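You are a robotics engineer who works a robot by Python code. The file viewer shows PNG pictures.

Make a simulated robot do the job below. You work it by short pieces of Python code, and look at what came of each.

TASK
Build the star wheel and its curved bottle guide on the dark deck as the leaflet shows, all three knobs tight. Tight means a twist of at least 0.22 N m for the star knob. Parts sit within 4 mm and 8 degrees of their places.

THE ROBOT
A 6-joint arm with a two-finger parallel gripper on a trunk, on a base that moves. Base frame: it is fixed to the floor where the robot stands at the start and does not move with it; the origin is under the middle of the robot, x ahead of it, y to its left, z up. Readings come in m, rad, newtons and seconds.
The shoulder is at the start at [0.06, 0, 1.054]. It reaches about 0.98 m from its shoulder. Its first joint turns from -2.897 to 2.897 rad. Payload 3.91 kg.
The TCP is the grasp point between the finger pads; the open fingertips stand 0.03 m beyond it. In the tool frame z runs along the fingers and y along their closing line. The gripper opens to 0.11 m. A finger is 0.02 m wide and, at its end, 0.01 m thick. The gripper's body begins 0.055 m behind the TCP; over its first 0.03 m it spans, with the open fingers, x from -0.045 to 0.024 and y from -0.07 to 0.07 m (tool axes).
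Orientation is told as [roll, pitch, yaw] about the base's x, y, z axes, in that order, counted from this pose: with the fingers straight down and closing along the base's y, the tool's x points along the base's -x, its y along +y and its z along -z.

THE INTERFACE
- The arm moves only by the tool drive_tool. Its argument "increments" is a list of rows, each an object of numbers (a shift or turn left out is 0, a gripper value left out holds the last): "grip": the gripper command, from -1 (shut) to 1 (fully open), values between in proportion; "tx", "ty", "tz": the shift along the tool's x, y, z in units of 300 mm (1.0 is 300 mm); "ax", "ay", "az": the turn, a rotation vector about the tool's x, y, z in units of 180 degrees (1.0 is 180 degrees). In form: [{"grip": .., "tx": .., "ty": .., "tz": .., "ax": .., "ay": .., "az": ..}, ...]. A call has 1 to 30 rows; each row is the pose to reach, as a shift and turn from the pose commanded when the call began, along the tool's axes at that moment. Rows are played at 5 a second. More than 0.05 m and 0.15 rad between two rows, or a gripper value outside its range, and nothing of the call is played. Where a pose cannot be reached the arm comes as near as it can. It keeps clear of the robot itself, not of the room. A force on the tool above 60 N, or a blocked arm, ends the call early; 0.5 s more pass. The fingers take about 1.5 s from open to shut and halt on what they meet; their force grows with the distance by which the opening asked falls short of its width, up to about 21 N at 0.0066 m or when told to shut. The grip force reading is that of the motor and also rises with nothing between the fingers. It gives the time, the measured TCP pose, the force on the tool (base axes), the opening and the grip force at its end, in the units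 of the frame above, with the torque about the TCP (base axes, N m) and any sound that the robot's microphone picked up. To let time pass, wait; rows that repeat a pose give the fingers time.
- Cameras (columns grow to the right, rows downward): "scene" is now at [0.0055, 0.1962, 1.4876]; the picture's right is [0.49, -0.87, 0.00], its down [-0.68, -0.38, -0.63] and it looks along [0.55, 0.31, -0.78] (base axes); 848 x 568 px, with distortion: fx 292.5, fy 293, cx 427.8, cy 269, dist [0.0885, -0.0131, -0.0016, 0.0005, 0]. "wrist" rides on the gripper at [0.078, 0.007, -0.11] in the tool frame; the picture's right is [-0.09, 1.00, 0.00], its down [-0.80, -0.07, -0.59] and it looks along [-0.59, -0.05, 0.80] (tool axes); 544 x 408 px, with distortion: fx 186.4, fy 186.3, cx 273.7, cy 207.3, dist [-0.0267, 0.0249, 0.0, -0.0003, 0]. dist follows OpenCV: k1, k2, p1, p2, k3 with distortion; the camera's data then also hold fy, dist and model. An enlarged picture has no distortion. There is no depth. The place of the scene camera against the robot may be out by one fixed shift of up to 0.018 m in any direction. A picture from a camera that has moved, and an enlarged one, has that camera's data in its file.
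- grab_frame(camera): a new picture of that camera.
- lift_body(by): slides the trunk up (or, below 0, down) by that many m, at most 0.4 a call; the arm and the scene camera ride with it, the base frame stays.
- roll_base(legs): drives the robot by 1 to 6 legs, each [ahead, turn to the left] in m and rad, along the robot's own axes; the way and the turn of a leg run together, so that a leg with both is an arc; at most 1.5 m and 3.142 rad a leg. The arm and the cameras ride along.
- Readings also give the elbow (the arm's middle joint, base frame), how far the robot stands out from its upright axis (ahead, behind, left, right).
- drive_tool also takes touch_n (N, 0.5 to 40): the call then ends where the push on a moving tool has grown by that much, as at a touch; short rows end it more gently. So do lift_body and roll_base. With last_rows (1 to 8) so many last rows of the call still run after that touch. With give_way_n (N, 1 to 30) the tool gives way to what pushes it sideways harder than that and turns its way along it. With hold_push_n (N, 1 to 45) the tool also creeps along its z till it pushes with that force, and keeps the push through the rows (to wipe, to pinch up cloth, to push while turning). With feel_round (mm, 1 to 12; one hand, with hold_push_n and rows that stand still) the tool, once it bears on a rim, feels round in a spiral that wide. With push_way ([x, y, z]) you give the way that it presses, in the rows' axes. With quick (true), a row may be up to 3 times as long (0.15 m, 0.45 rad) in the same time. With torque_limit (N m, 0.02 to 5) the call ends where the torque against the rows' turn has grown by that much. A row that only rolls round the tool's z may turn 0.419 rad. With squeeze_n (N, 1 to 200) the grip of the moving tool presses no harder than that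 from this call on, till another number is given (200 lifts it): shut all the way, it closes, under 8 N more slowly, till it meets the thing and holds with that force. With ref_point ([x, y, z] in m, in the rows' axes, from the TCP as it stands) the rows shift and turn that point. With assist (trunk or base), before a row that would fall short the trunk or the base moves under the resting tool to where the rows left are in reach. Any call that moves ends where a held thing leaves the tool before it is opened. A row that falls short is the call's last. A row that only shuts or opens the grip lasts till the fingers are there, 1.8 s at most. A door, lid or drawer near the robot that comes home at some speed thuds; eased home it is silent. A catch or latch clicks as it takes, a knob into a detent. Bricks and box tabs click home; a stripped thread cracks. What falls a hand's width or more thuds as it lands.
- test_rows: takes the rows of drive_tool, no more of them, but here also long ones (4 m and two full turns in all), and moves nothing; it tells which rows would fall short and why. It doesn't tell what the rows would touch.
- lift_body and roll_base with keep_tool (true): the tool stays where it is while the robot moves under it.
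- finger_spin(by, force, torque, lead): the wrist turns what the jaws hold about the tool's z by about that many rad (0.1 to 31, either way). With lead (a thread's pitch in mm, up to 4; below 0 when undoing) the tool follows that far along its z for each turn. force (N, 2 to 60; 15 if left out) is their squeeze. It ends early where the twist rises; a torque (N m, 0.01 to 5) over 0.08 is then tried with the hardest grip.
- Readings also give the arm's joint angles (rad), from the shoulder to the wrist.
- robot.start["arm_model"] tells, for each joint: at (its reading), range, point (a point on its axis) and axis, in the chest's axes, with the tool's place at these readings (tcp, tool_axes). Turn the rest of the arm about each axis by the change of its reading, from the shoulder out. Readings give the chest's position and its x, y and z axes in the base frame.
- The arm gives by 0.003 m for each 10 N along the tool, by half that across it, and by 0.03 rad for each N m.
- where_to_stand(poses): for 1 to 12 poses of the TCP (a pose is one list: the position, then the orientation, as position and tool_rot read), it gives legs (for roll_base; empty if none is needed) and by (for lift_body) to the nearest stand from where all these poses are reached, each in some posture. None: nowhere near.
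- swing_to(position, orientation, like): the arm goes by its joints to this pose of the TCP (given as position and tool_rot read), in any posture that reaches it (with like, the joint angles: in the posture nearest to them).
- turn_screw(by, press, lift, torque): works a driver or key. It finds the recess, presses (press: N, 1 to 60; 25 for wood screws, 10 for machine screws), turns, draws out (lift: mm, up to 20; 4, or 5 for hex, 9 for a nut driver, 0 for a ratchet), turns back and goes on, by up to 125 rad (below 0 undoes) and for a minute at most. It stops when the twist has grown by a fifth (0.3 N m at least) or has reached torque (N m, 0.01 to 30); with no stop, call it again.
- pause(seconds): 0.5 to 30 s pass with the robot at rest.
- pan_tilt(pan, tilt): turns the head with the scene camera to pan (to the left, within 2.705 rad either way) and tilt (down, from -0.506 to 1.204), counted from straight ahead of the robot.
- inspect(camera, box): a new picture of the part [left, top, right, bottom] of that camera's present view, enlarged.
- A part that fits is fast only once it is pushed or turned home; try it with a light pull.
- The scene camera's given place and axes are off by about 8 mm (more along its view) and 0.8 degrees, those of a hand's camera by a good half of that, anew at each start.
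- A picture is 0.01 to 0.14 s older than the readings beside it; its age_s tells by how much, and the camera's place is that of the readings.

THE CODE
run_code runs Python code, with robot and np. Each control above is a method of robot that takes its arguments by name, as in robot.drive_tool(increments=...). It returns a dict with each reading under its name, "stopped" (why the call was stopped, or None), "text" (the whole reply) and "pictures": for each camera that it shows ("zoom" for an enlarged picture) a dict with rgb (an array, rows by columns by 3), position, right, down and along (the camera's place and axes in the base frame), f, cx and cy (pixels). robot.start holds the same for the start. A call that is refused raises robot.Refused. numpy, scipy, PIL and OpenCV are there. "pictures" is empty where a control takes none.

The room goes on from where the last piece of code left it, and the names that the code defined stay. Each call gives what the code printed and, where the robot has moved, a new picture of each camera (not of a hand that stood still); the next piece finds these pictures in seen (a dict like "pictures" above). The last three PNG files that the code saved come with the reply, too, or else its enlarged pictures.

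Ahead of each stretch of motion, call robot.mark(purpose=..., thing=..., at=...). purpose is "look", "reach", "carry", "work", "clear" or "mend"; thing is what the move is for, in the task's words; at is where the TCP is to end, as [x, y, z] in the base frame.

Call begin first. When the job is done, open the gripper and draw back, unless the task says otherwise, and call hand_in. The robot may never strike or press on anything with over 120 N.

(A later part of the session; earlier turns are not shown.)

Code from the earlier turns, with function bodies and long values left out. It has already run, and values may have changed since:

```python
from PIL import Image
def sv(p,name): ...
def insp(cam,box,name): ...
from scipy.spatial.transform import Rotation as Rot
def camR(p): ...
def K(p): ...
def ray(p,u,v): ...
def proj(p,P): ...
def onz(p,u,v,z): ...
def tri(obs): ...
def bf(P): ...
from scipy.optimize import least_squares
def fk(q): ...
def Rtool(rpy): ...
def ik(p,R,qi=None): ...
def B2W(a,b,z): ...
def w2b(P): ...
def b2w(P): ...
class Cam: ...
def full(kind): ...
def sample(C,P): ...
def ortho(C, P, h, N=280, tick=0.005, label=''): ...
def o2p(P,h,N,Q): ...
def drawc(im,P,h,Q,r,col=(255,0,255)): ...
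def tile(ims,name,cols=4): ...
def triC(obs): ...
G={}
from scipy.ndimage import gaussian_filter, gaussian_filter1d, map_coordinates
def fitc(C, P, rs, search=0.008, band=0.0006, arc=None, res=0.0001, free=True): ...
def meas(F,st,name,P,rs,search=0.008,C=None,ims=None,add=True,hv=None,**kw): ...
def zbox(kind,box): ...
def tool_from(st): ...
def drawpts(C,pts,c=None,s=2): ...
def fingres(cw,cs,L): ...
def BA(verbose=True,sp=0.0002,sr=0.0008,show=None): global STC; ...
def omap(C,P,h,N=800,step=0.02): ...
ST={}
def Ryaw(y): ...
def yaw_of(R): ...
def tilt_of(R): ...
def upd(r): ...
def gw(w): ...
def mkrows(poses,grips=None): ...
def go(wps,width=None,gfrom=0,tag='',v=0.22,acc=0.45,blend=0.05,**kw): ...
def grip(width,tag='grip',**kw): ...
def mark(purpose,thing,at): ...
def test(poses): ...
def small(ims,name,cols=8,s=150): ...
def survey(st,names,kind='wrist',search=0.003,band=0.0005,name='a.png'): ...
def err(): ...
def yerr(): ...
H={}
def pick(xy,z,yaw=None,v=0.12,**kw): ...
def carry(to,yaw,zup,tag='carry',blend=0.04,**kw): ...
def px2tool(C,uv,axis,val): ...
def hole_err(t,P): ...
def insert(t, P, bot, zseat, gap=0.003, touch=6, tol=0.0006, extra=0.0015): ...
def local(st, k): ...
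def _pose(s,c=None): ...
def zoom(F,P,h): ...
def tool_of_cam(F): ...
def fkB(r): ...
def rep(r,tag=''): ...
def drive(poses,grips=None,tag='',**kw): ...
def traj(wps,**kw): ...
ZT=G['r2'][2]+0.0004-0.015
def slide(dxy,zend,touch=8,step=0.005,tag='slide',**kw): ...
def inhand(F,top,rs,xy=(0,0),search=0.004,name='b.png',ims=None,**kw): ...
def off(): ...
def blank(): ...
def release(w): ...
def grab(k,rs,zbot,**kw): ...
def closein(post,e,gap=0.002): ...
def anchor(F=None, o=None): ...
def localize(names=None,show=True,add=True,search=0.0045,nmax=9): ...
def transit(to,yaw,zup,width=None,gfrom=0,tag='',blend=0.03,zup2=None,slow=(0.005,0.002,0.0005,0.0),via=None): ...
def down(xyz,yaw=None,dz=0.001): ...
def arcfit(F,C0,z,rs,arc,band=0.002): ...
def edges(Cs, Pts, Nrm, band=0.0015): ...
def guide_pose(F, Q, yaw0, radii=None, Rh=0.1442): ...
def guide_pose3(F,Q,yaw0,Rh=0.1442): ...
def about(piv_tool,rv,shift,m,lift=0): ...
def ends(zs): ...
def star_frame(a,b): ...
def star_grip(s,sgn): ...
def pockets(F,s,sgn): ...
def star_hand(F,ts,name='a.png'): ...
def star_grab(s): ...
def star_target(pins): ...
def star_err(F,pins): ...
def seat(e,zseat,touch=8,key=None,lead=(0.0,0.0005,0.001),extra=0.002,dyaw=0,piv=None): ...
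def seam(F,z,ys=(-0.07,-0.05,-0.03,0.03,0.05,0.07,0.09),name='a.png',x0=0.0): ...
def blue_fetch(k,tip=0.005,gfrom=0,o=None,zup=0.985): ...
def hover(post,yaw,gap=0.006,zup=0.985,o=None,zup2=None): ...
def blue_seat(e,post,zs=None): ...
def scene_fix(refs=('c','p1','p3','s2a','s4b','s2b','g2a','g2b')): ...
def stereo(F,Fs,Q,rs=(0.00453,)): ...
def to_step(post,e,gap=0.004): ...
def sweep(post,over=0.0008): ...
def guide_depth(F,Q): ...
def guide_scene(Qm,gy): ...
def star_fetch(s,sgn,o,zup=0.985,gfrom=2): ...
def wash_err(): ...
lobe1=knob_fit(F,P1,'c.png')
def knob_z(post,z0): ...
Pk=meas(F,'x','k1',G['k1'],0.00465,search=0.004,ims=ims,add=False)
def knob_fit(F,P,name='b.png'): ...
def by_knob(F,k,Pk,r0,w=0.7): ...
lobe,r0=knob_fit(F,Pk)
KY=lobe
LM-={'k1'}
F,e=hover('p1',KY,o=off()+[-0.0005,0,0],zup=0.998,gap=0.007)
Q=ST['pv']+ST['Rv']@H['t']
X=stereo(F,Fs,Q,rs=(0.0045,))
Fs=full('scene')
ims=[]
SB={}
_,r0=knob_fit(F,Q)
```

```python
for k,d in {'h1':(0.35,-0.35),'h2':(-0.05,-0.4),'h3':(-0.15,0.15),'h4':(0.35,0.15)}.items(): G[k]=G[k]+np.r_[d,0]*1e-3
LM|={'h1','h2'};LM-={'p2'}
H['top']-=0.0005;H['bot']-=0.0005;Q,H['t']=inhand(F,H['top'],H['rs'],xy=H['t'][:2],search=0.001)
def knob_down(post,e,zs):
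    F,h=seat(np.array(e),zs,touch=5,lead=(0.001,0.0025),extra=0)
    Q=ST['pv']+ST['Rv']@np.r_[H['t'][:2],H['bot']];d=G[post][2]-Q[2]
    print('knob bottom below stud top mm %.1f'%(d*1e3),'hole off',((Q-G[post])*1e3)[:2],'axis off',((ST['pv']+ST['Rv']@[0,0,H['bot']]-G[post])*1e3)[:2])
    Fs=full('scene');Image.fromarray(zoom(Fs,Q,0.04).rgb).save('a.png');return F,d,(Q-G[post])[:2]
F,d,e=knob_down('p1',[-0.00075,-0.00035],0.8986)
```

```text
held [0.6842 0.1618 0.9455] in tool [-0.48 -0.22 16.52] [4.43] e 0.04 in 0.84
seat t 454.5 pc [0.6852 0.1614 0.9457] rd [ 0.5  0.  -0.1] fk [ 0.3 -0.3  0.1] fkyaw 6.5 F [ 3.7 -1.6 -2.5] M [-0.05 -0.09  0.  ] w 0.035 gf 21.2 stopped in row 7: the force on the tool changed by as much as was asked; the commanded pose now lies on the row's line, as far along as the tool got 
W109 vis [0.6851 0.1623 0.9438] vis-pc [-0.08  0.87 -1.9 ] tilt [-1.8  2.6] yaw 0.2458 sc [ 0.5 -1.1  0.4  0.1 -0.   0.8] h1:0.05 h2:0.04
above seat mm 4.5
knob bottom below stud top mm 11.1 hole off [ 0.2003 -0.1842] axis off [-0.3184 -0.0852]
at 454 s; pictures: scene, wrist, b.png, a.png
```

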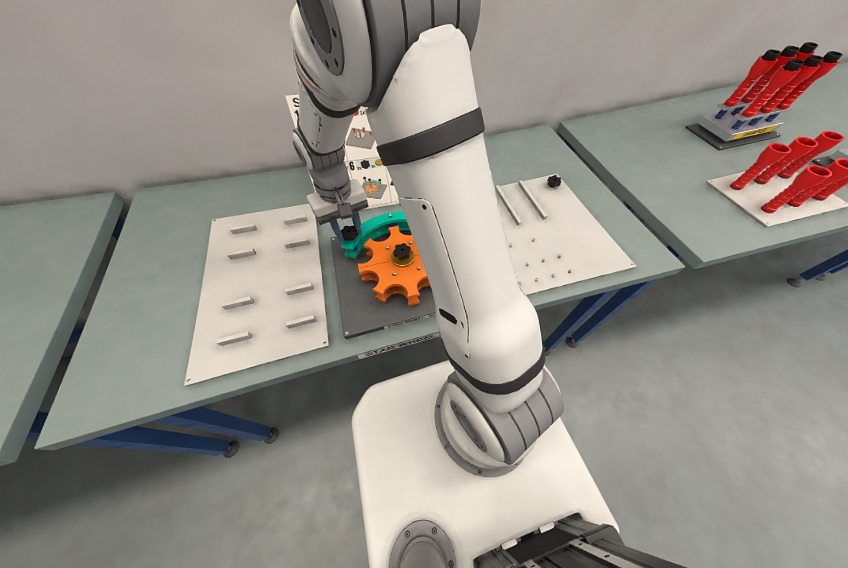

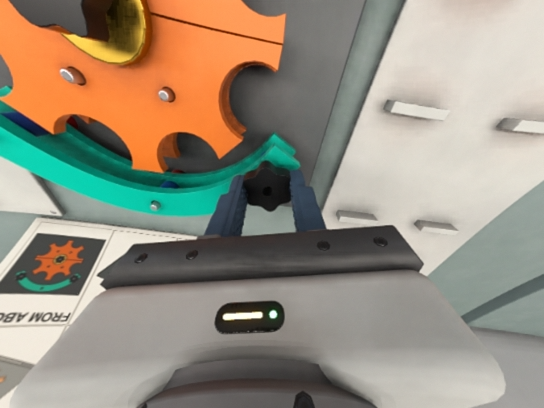

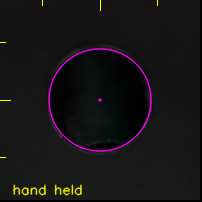

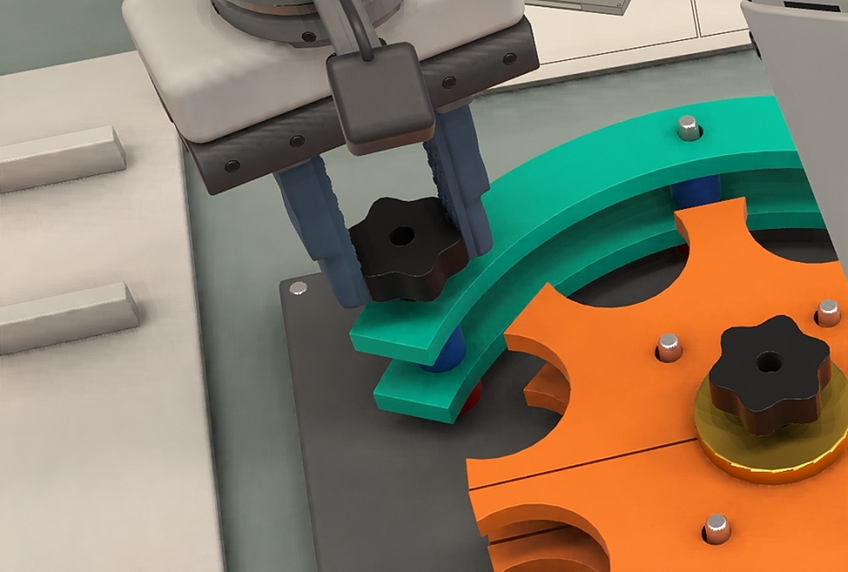

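```python
def spin(post,zs):
    mark('work','guide knob',np.r_[G[post][:2],zs+H['bot']]);tot=0
    for i in range(3):
        r=robot.finger_spin(by=31 if i==0 else 16,force=15,torque=0.33,lead=1.25);upd(r);tot+=r['fingers rolled']
        print([l for l in r['text'].split('\n') if l.split(':')[0] in('clock','fingers rolled','strokes','stopped','sound','width','joint angles') or 'sound' in l or 'hear' in l])
        ST['pc']=(ST['p']+fkB(r)[0])/2
        z=knob_z(post,zs+0.0248+max(0,0.005-tot*0.00125/6.283))
        if r['stopped'] or z>zs+0.0248+0.0062-tot*0.00125/6.283+0.001: break
    return r
r=spin('p1',0.8986)
F=localize()
Fs=full('scene');Image.fromarray(zoom(Fs,np.r_[G['p1'][:2],0.905],0.04).rgb).save('a.png')
```

```text
['clock: 514.3', 'width: 0.0547', 'joint angles: [-0.328, 0.454, 0.0, 1.953, -0.021, 0.726, 2.567]', 'fingers rolled: 18.151', 'strokes: 7']
s knob   [0.6853 0.162  0.9248] d [-0.06 -0.31] r [4.3] e 0.07 in 0.81
knob top z by scene 0.9247 side off 0.30
['clock: 558.6', 'width: 0.0546', 'joint angles: [-0.325, 0.454, 0.0, 1.957, -0.012, 0.719, -0.38]', 'fingers rolled: 7.208', 'strokes: 5', 'stopped: the twist at the wrist rose to the torque asked for']
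s knob   [0.6852 0.1621 0.9234] d [-0.14 -0.27] r [4.33] e 0.07 in 0.89
knob top z by scene 0.9232 side off 0.26
W110 vis [0.6853 0.1628 0.9405] vis-pc [-0.82  0.68 -1.05] tilt [ -4. -12.] yaw 0.7297 sc [ 0.7 -0.4 -0.1  0.1  0.1  0.1] h1:0.01
at 559 s; pictures: scene, wrist, b.png, a.png
```

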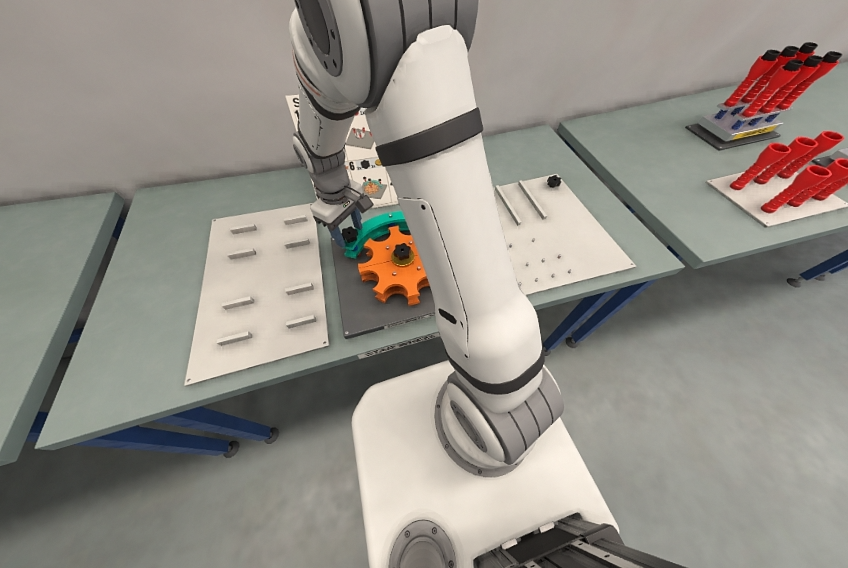

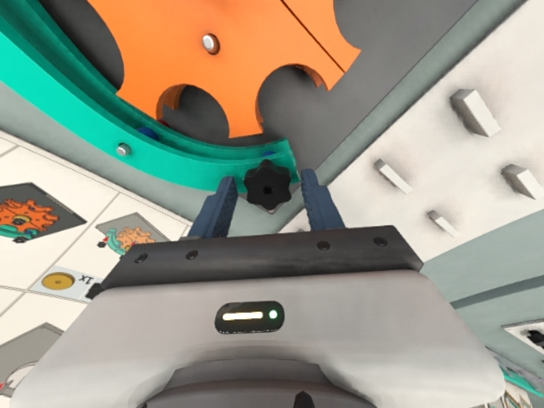

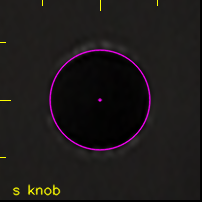

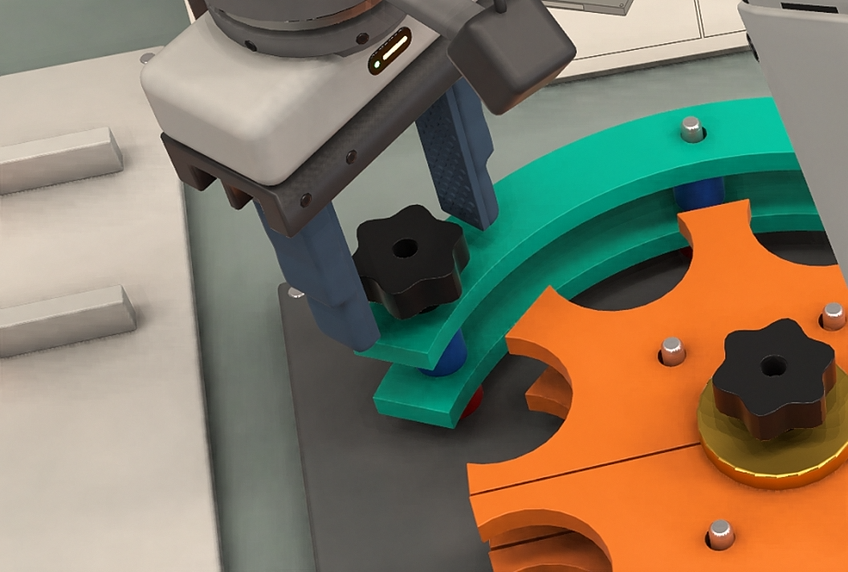

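```python
def reanchor():
    pf,Rf=fkB(ST['r']);Rb=ST['Rv']@Rot.from_rotvec([0,-0.002,0]).as_matrix()
    ST['Rc']=Rot.from_matrix([Rb,Rf,ST['R']]).mean().as_matrix();ST['pc']=ST['pv']+[0.0005,0,0.001];print('anchor',tilt_of(ST['Rc']),yaw_of(ST['Rc']))
reanchor()
G['knob3'][2]=0.8512
Fs=full('scene');ims=[];Pk=meas(Fs,'s','knob3',G['knob3'],0.0044,search=0.004,ims=ims,add=False);lobe,_=knob_fit(Fs,Pk,'c.png');print(G['knob3'])
KY=lobe if lobe<np.radians(50) else lobe-np.pi/3
mark('clear','guide knob',ST['pc']+[0,0,0.05])
mark('reach','guide knob',np.r_[G['knob3'][:2],0.869])
transit(np.r_[G['knob3'][:2],0.899]-np.array([0.0,-0.001,-0.001]),KY,0.992,tag='reach',zup2=0.965,width=0.056,blend=0.025)
F=localize(names=['knob3'],add=False,search=0.006)
ims=[];Pk=meas(F,'x','knob3',G['knob3'],0.0045,search=0.005,ims=ims,add=False);tile(ims,'a.png')
lobe,r0=knob_fit(F,Pk);print(tilt_of(fkB(ST['r'])[1]),tilt_of(ST['R']))
```

```text
anchor [-0.0037 -0.0137] 0.7311001548627047
s knob3  [ 0.7887 -0.4839  0.8512] d [-0.03 -0.98] r [4.22] e 0.08 in 0.72
knob r [18.28  2.15] lobe angle 33.10203520088917
[ 0.7887 -0.4829  0.8512]
reach t 564.0 pc [ 0.7887 -0.4819  0.9   ] rd [ 0.5 -1.3 -1. ] fk [ 0.8 -1.5  1.2] fkyaw -2.9 F [-0.7 -0.7 -0.6] M [-0.01 -0.01  0.  ] w 0.0558 gf 0.0  
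W111 vis [ 0.7896 -0.4822  0.8984] vis-pc [ 0.92 -0.3  -1.6 ] tilt [0.3 0.4] yaw 0.5730 sc [ 0.8  0.6  0.1 -0.2  0.2  0. ] knob3:0.01
x knob3  [ 0.7887 -0.4829  0.8512] d [0.   0.05] r [4.41] e 0.04 in 0.80
knob r [18.43  2.07] lobe angle 32.9055462714568
[ 0.0004 -0.0024] [ 0.0005 -0.0008]
at 564 s; pictures: scene, wrist, c.png, a.png, b.png
```

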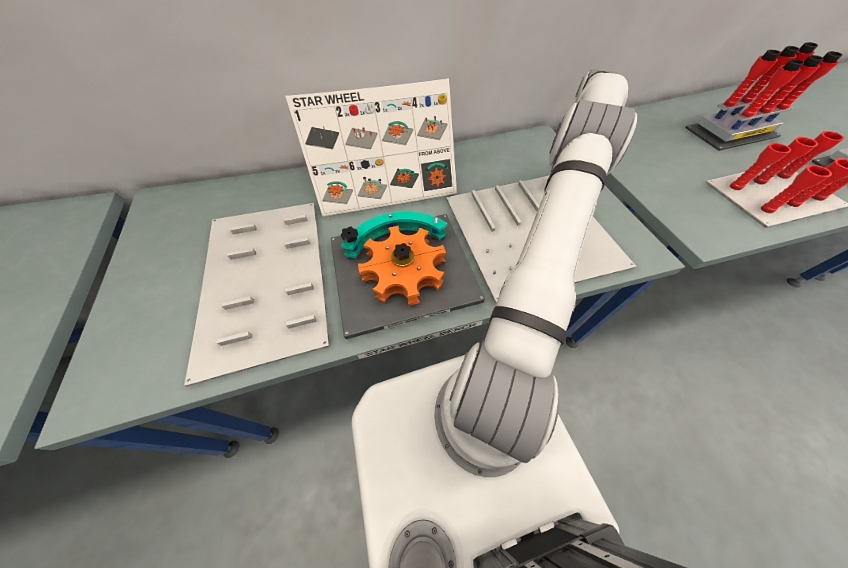

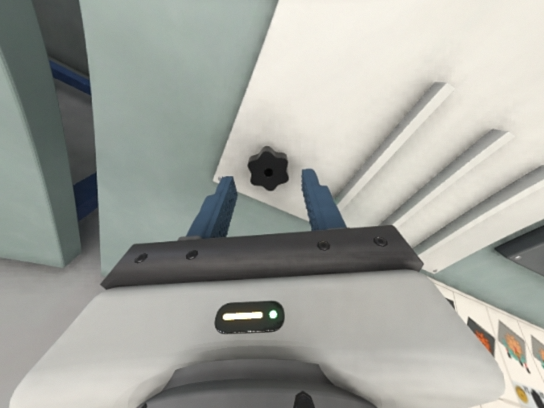

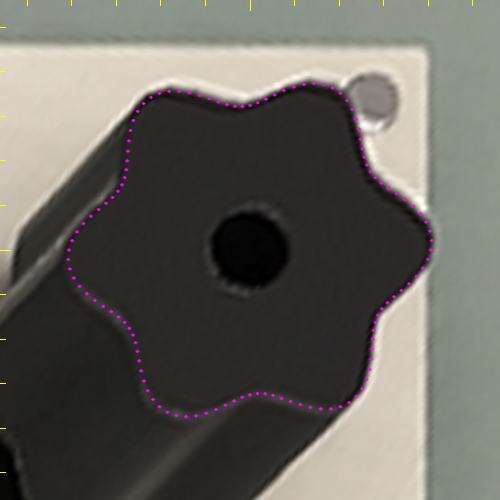

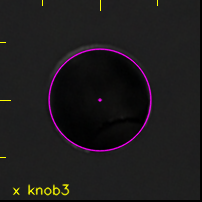

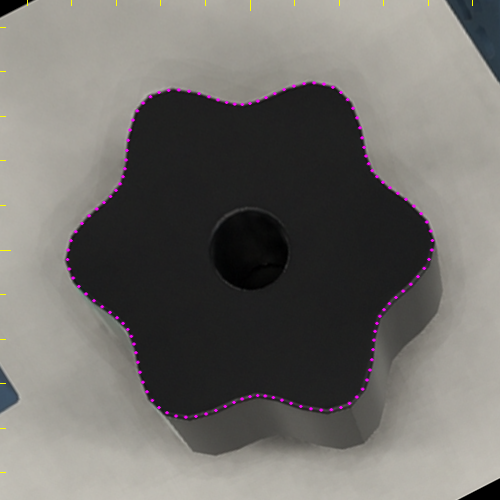

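```python
by_knob(F,'knob3',Pk,r0)
down(np.r_[G['knob3'][:2],0.8675],yaw=lobe,dz=0);KY=lobe
F=grab('knob3',H['rs'],ZT)
Q=ST['pv']+ST['Rv']@H['t'];_,r0=knob_fit(F,Q);o,_=F.pose();dz=(o[2]-Q[2])*(1-18.51/r0);print('higher by',dz*1e3)
dz=float(np.clip(dz,-0.002,0.002))*0.8;H['top']-=dz;H['bot']-=dz;Q,H['t']=inhand(F,H['top'],H['rs'],xy=H['t'][:2],search=0.002)
mark('carry','guide knob',np.r_[G['p3'][:2],0.8986+H['bot']])
F,e=hover('p3',KY,o=np.array([-0.0003,-0.0005,-0.001]),zup=0.985,gap=0.007)
Q=ST['pv']+ST['Rv']@H['t'];ims=[];Fs=full('scene')
Kc=meas(Fs,'s','kc',np.r_[G['c'][:2],0.931],0.0044,search=0.0015,ims=ims,add=False)
Ks=meas(Fs,'s','held',Q,0.0044,search=0.002,ims=ims,add=False);print('scene',((Ks-(Kc-np.r_[G['c'][:2],0.931])-G['p3'])*1e3)[:2])
for k in ('h1','h2'): meas(F,'w',k,G[k],0.00225,search=0.002,ims=ims,add=False,band=0.0003)
tile(ims,'a.png');Image.fromarray(zoom(Fs,Q-[0,0,0.02],0.04).rgb).save('b.png')
```

```text
shift [-0.2194 -0.1493  0.4885] [ 0.7894 -0.4824  0.8989]
down t 565.1 pc [ 0.788  -0.4825  0.8686] rd [ 2.6 -0.9 -0. ] fk [ 2.5 -1.8  1.2] fkyaw 1.5 F [0.4 0.3 0.2] M [-0.    0.01 -0.01] w 0.0558 gf 0.0  
grip t 566.1 pc [ 0.788  -0.4825  0.8686] rd [ 2.1 -1.  -0.5] fk [ 2.  -2.   0.5] fkyaw 2.2 F [ 0.4 -0.2 -0.2] M [-0.02 -0.01  0.01] w 0.0357 gf 21.5  ['mean force: [0.0, -0.07, -0.36]']
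W112 vis [ 0.789  -0.4841  0.8677] vis-pc [ 0.96 -1.67 -0.9 ] tilt [-1.2  1.9] yaw 0.5745 sc [0. 0. 0. 0. 0. 0.] 
held [ 0.7893 -0.4841  0.8512] in tool [-0.32 -0.18 16.51] [4.43] e 0.04 in 0.82
knob r [18.57  2.02] lobe angle 33.21927444603035
higher by 0.402279899436211
held [ 0.7891 -0.4842  0.8515] in tool [-0.11 -0.16 16.19] [4.42] e 0.06 in 0.81
carry t 570.4 pc [ 0.6841 -0.058   0.9626] rd [-1.  -0.7  2.1] fk [-0.2 -0.9  1.4] fkyaw 2.2 F [ 0.5 -0.2  0.1] M [-0.02  0.01 -0.01] w 0.0357 gf 21.5  
W113 vis [ 0.6826 -0.058   0.9629] vis-pc [-1.56  0.03  0.29] tilt [-1.5  1. ] yaw 0.5733 sc [ 0.  -0.1  0.   0.1 -1.5  1. ] h2:0.02 h3:0.33 h1:0.04 h4:0.13
held [ 0.6828 -0.0581  0.9467] in tool [-0.15 -0.18 16.19] [4.41] e 0.06 in 0.79
hole-post mm [-1.24  0.51]
s kc     [0.5921 0.052  0.931 ] d [ 0.16 -0.38] r [4.37] e 0.05 in 0.67
s held   [ 0.6827 -0.0583  0.9467] d [-0.08 -0.27] r [4.3] e 0.07 in 0.77
scene [-1.4778  0.6192]
w h1     [0.6327 0.081  0.9044] d [-0.01 -0.03] r [2.19] e 0.02 in 0.86
w h2     [0.632  0.023  0.9044] d [0.   0.02] r [2.2] e 0.03 in 0.87
at 570 s; pictures: scene, wrist, a.png, b.png
```

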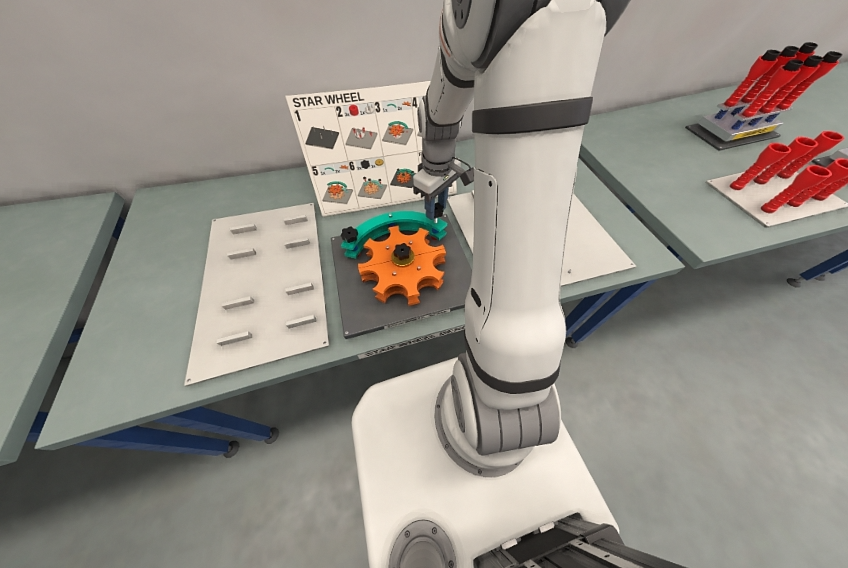

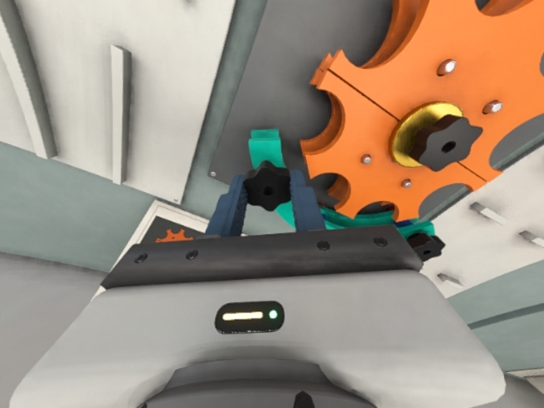

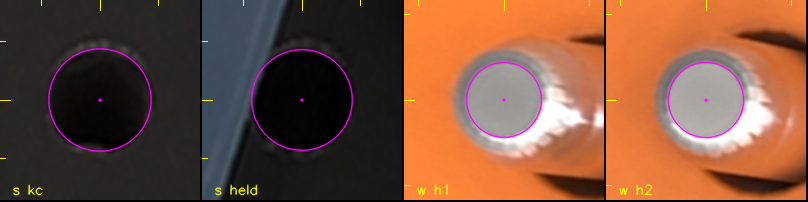

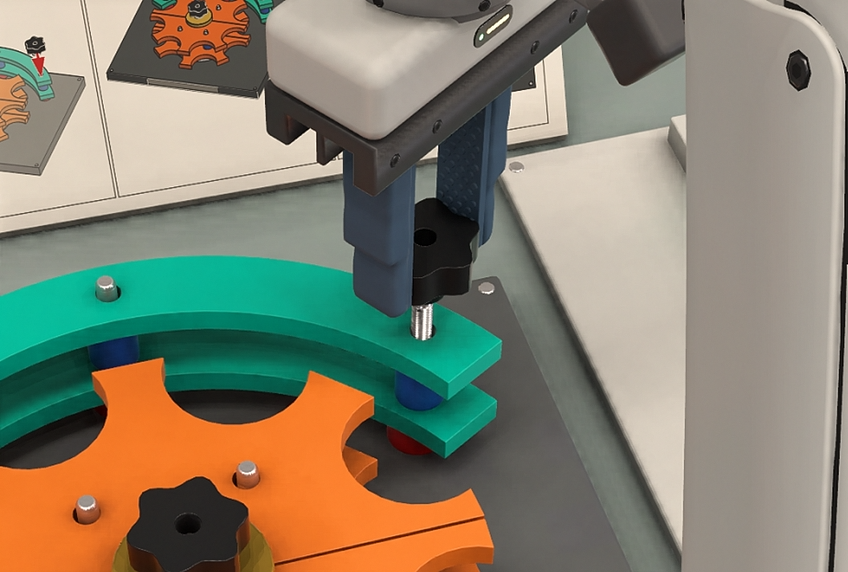

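```python
F,d,e=knob_down('p3',[-0.0010,0.0004],0.8986)
```

```text
seat t 572.4 pc [ 0.6851 -0.0584  0.9454] rd [-1.4 -0.9 -0.1] fk [-0.6 -1.1  0.1] fkyaw 0.7 F [-2.3  0.9  1. ] M [0.03 0.11 0.  ] w 0.0357 gf 21.4 stopped in row 7: the force on the tool changed by as much as was asked; the commanded pose now lies on the row's line, as far along as the tool got 
W114 vis [ 0.6837 -0.0587  0.9443] vis-pc [-1.45 -0.27 -1.09] tilt [0.4 6.4] yaw 0.5719 sc [ 1.4 -0.1 -0.1  0.3 -1.7  0.5] h2:0.04 h3:0.32 h4:0.11
above seat mm 5.4
knob bottom below stud top mm 10.3 hole off [-0.3649 -0.1584] axis off [-0.5879 -0.0837]
at 572 s; pictures: scene, wrist, a.png
```

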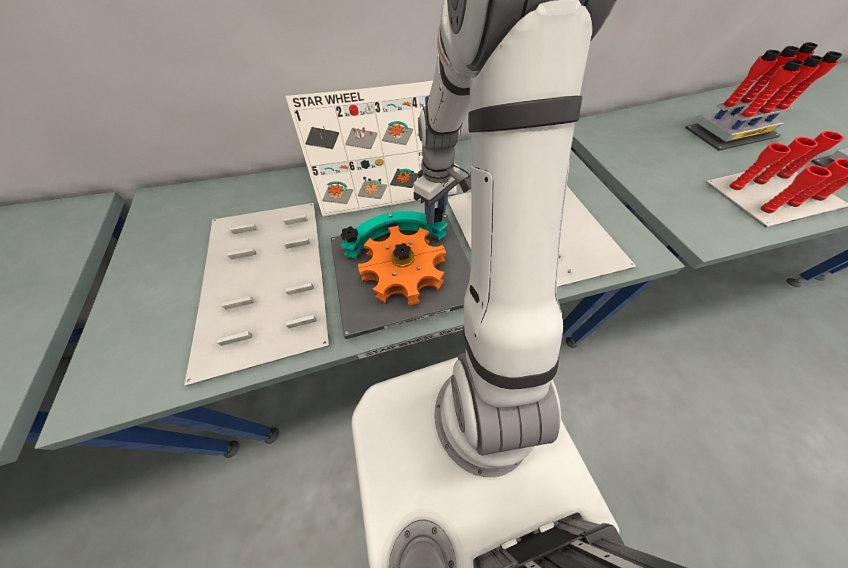

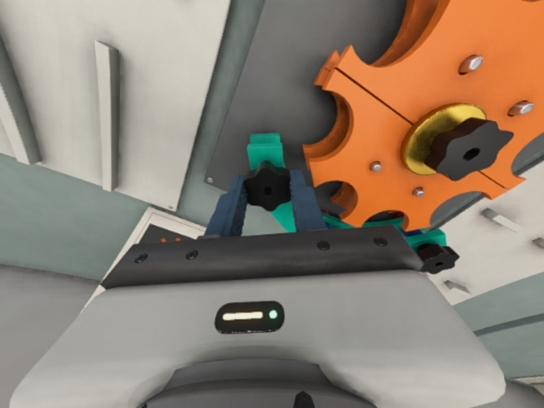

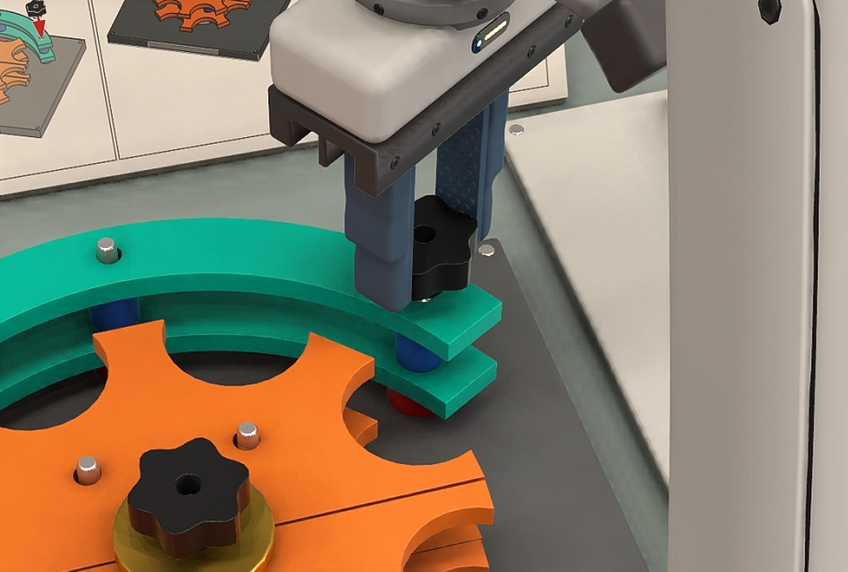

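```python
r=spin('p3',0.8986)
print(r['text'])
```

```text
['clock: 632.8', 'width: 0.0547', 'joint angles: [0.15, 0.417, 0.0, 2.023, 0.016, 0.712, 2.606]', 'fingers rolled: 19.024', 'strokes: 7']
s knob   [ 0.6837 -0.0587  0.9246] d [-0.27 -0.16] r [4.26] e 0.07 in 0.82
knob top z by scene 0.9244 side off 0.24
['clock: 675.3', 'width: 0.0548', 'joint angles: [0.147, 0.424, 0.0, 2.021, 0.002, 0.712, -0.129]', 'fingers rolled: 6.336', 'strokes: 5', 'stopped: the twist at the wrist rose to the torque asked for']
s knob   [ 0.6836 -0.0587  0.9234] d [-0.38 -0.1 ] r [4.26] e 0.05 in 0.57
knob top z by scene 0.9231 side off 0.22
clock: 675.3
position: [0.5582, 0.4018, 0.9383]
tool_rot: [0.003, 0.015, 0.708]
ft_force: [1.0, -0.4, -0.7]
mean force: [0.11, -0.06, 0.19]
moment: [0.02, 0.02, -0.03]
width: 0.0548
finger_force: 0.1
joint angles: [0.147, 0.424, 0.0, 2.021, 0.002, 0.712, -0.129]
elbow: [0.3368, 0.2553, 1.4044]
trunk travel left (down, up): [-0.479, 0.131]
robot x, y, heading: [0.1258, 0.1093, 0.733]
stands out: [0.572, 0.26, 0.263, 0.263]
chest position: [0.1278, 0.1073, 1.0539]
chest axes: [[0.747, 0.6648, -0.0001], [-0.6648, 0.747, 0.0], [0.0001, 0.0001, 1.0]]
head pan, tilt: [-0.3, 0.977]
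fingers rolled: 6.336
strokes: 5
stopped: the twist at the wrist rose to the torque asked for
at 675 s; pictures: scene, wrist, b.png
```

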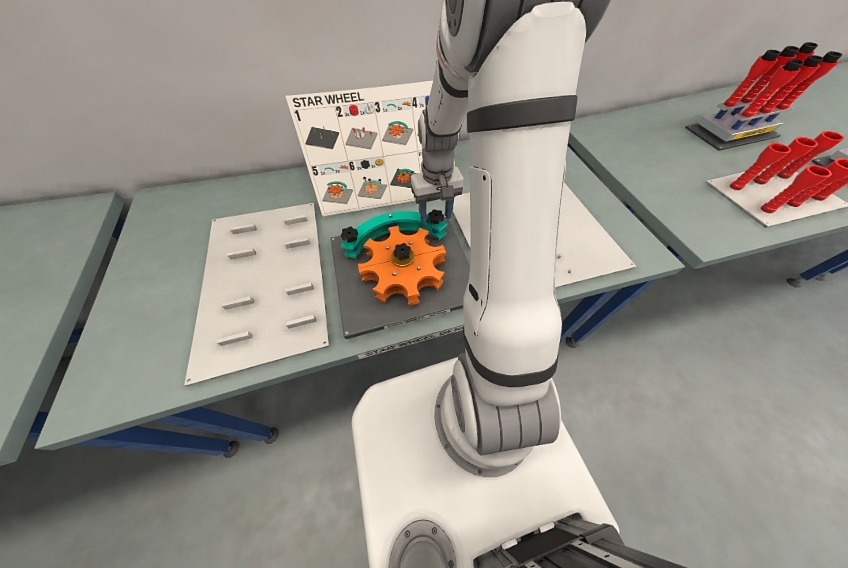

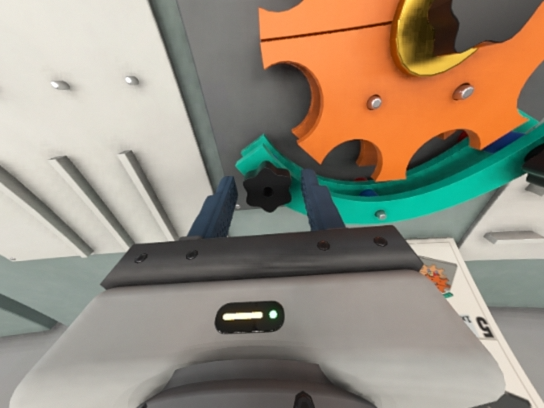

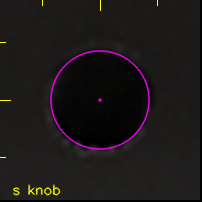

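```python
F=localize(); reanchor()
print(ST['pc'], ST['p'], fkB(ST['r'])[0])
mark('clear','guide knob',np.array([0.63,-0.14,1.10]))
r=go([np.r_[ST['pc'][:2],1.04],[0.63,-0.14,1.10]],width=0.11,gfrom=3)
print(r['text'])
S=full('scene')
Image.fromarray(zoom(S,np.array([0.635,0.052,0.89]),0.19).rgb).save('a.png')
```

```text
W115 vis [ 0.6846 -0.0584  0.937 ] vis-pc [-0.64  0.55 -1.41] tilt [ 4.4 19.7] yaw -0.0019 sc [-0.2 -0.5 -0.9  0.2 -0.1  0.6] h2:0.07 h1:0.05
anchor [0.0036 0.0159] -0.0012765272276820917
[ 0.6851 -0.0584  0.938 ] [ 0.6853 -0.0583  0.9383] [ 0.6852 -0.0597  0.9385]
 t 677.3 pc [ 0.63 -0.14  1.1 ] rd [-0.8 -0.8  0.3] fk [-0.6 -0.7  0.7] fkyaw 1.3 F [-0.  -0.8  0.7] M [0.01 0.02 0.  ] w 0.1102 gf 0.0  
clock: 677.3
position: [0.5693, 0.3027, 1.1003]
tool_rot: [0.003, 0.002, 0.709]
ft_force: [0.5, -0.6, 0.7]
moment: [-0.01, 0.02, 0.0]
width: 0.1102
finger_force: 0.0
joint angles: [0.354, 0.113, 0.0, 1.95, 0.003, 1.08, -0.337]
elbow: [0.2507, 0.1755, 1.4449]
joints allow a turn about the tool's z of: [3.316, -2.618]
trunk travel left (down, up): [-0.479, 0.131]
robot x, y, heading: [0.1258, 0.1093, 0.733]
stands out: [0.513, 0.26, 0.263, 0.263]
chest position: [0.1279, 0.1072, 1.0539]
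chest axes: [[0.747, 0.6648, -0.0001], [-0.6648, 0.747, 0.0], [0.0001, 0.0, 1.0]]
head pan, tilt: [-0.3, 0.977]
at 677 s; pictures: scene, wrist, a.png
```

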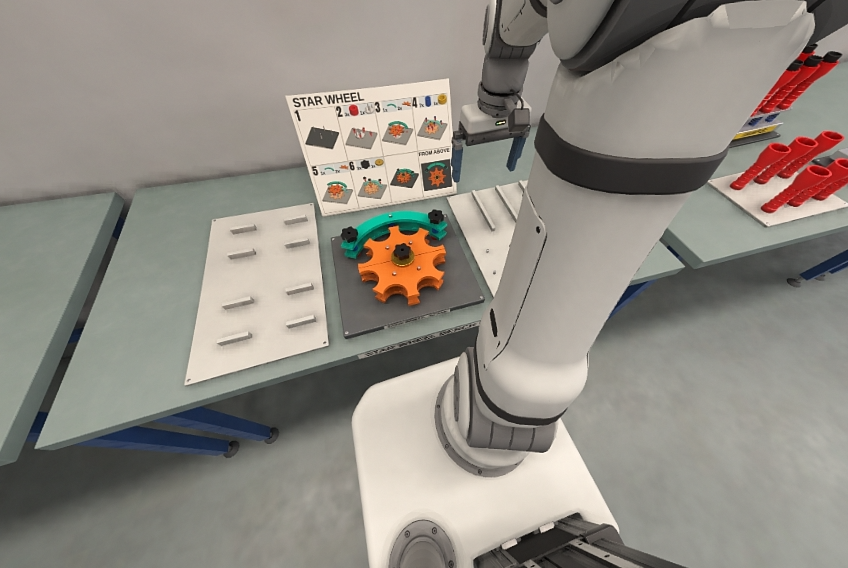

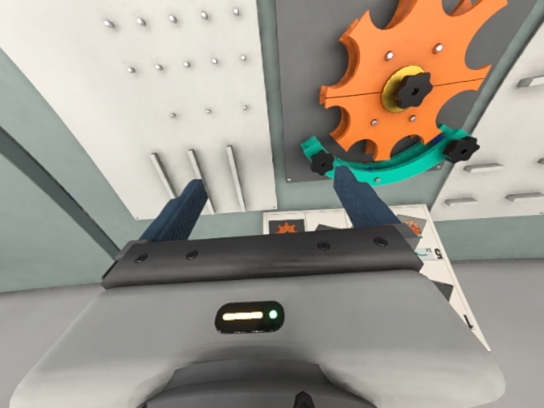

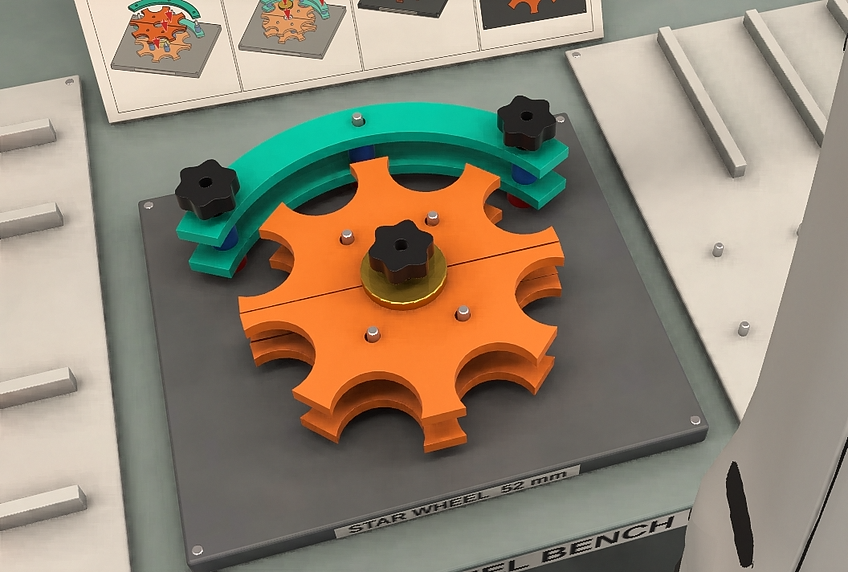

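```python
for p,z0 in (('p1',0.9232),('p3',0.9232),('c',0.931)):
    try: knob_z(p,z0)
    except Exception as e: print(p,e)
z1=robot.inspect(camera='scene',box=[385,140,460,200])['pictures']['zoom']['rgb']
z2=robot.inspect(camera='scene',box=[280,75,465,220])['pictures']['zoom']['rgb']
z3=robot.inspect(camera='wrist',box=[285,0,520,200])['pictures']['zoom']['rgb']
Image.fromarray(z1).save('a.png');Image.fromarray(z2).save('b.png');Image.fromarray(z3).save('c.png')
```

```text
s knob   [0.6853 0.1621 0.9232] d [-0.03 -0.21] r [4.32] e 0.04 in 0.88
knob top z by scene 0.9231 side off 0.21
s knob   [ 0.6838 -0.0587  0.9232] d [-0.21 -0.16] r [4.25] e 0.06 in 0.81
knob top z by scene 0.9231 side off 0.22
s knob   [0.5921 0.0521 0.931 ] d [ 0.11 -0.27] r [4.36] e 0.06 in 0.72
knob top z by scene 0.9312 side off 0.25
at 677 s; pictures: a.png, b.png, c.png
```

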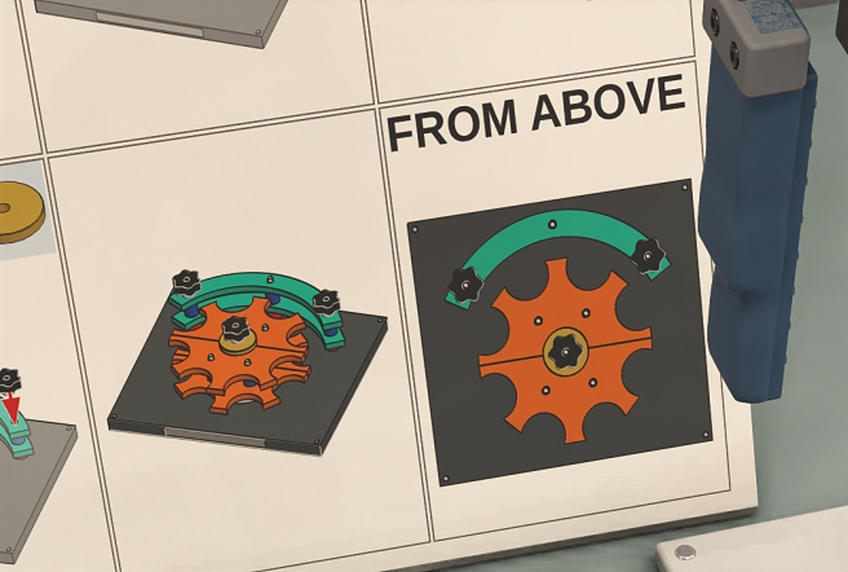

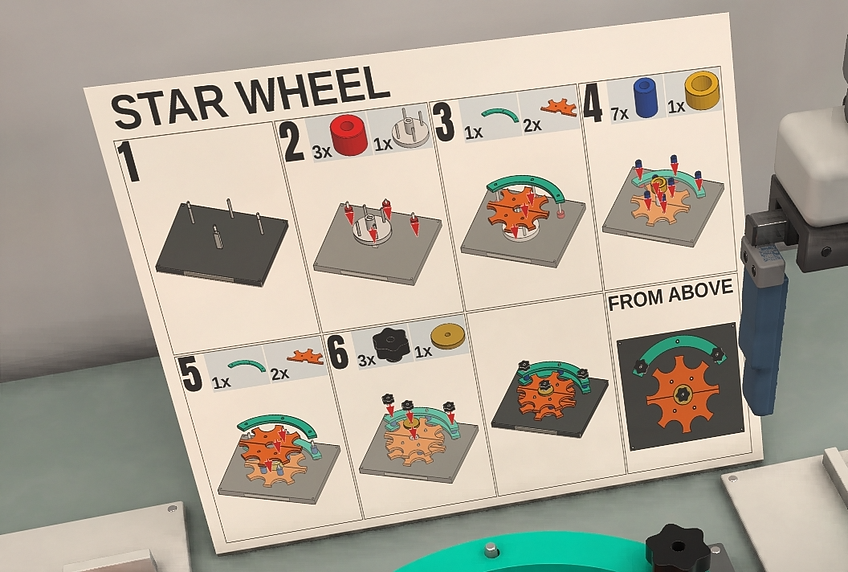

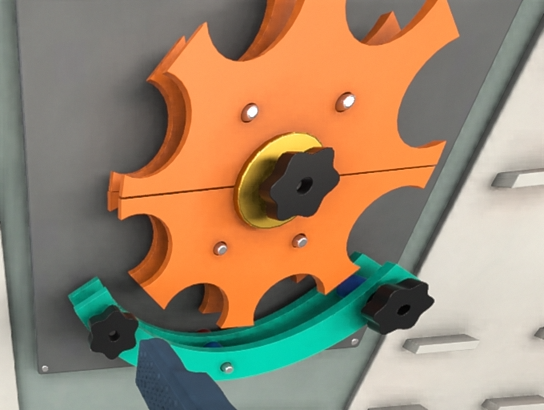

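Request:
hand_in()

```text
Handed in.
```

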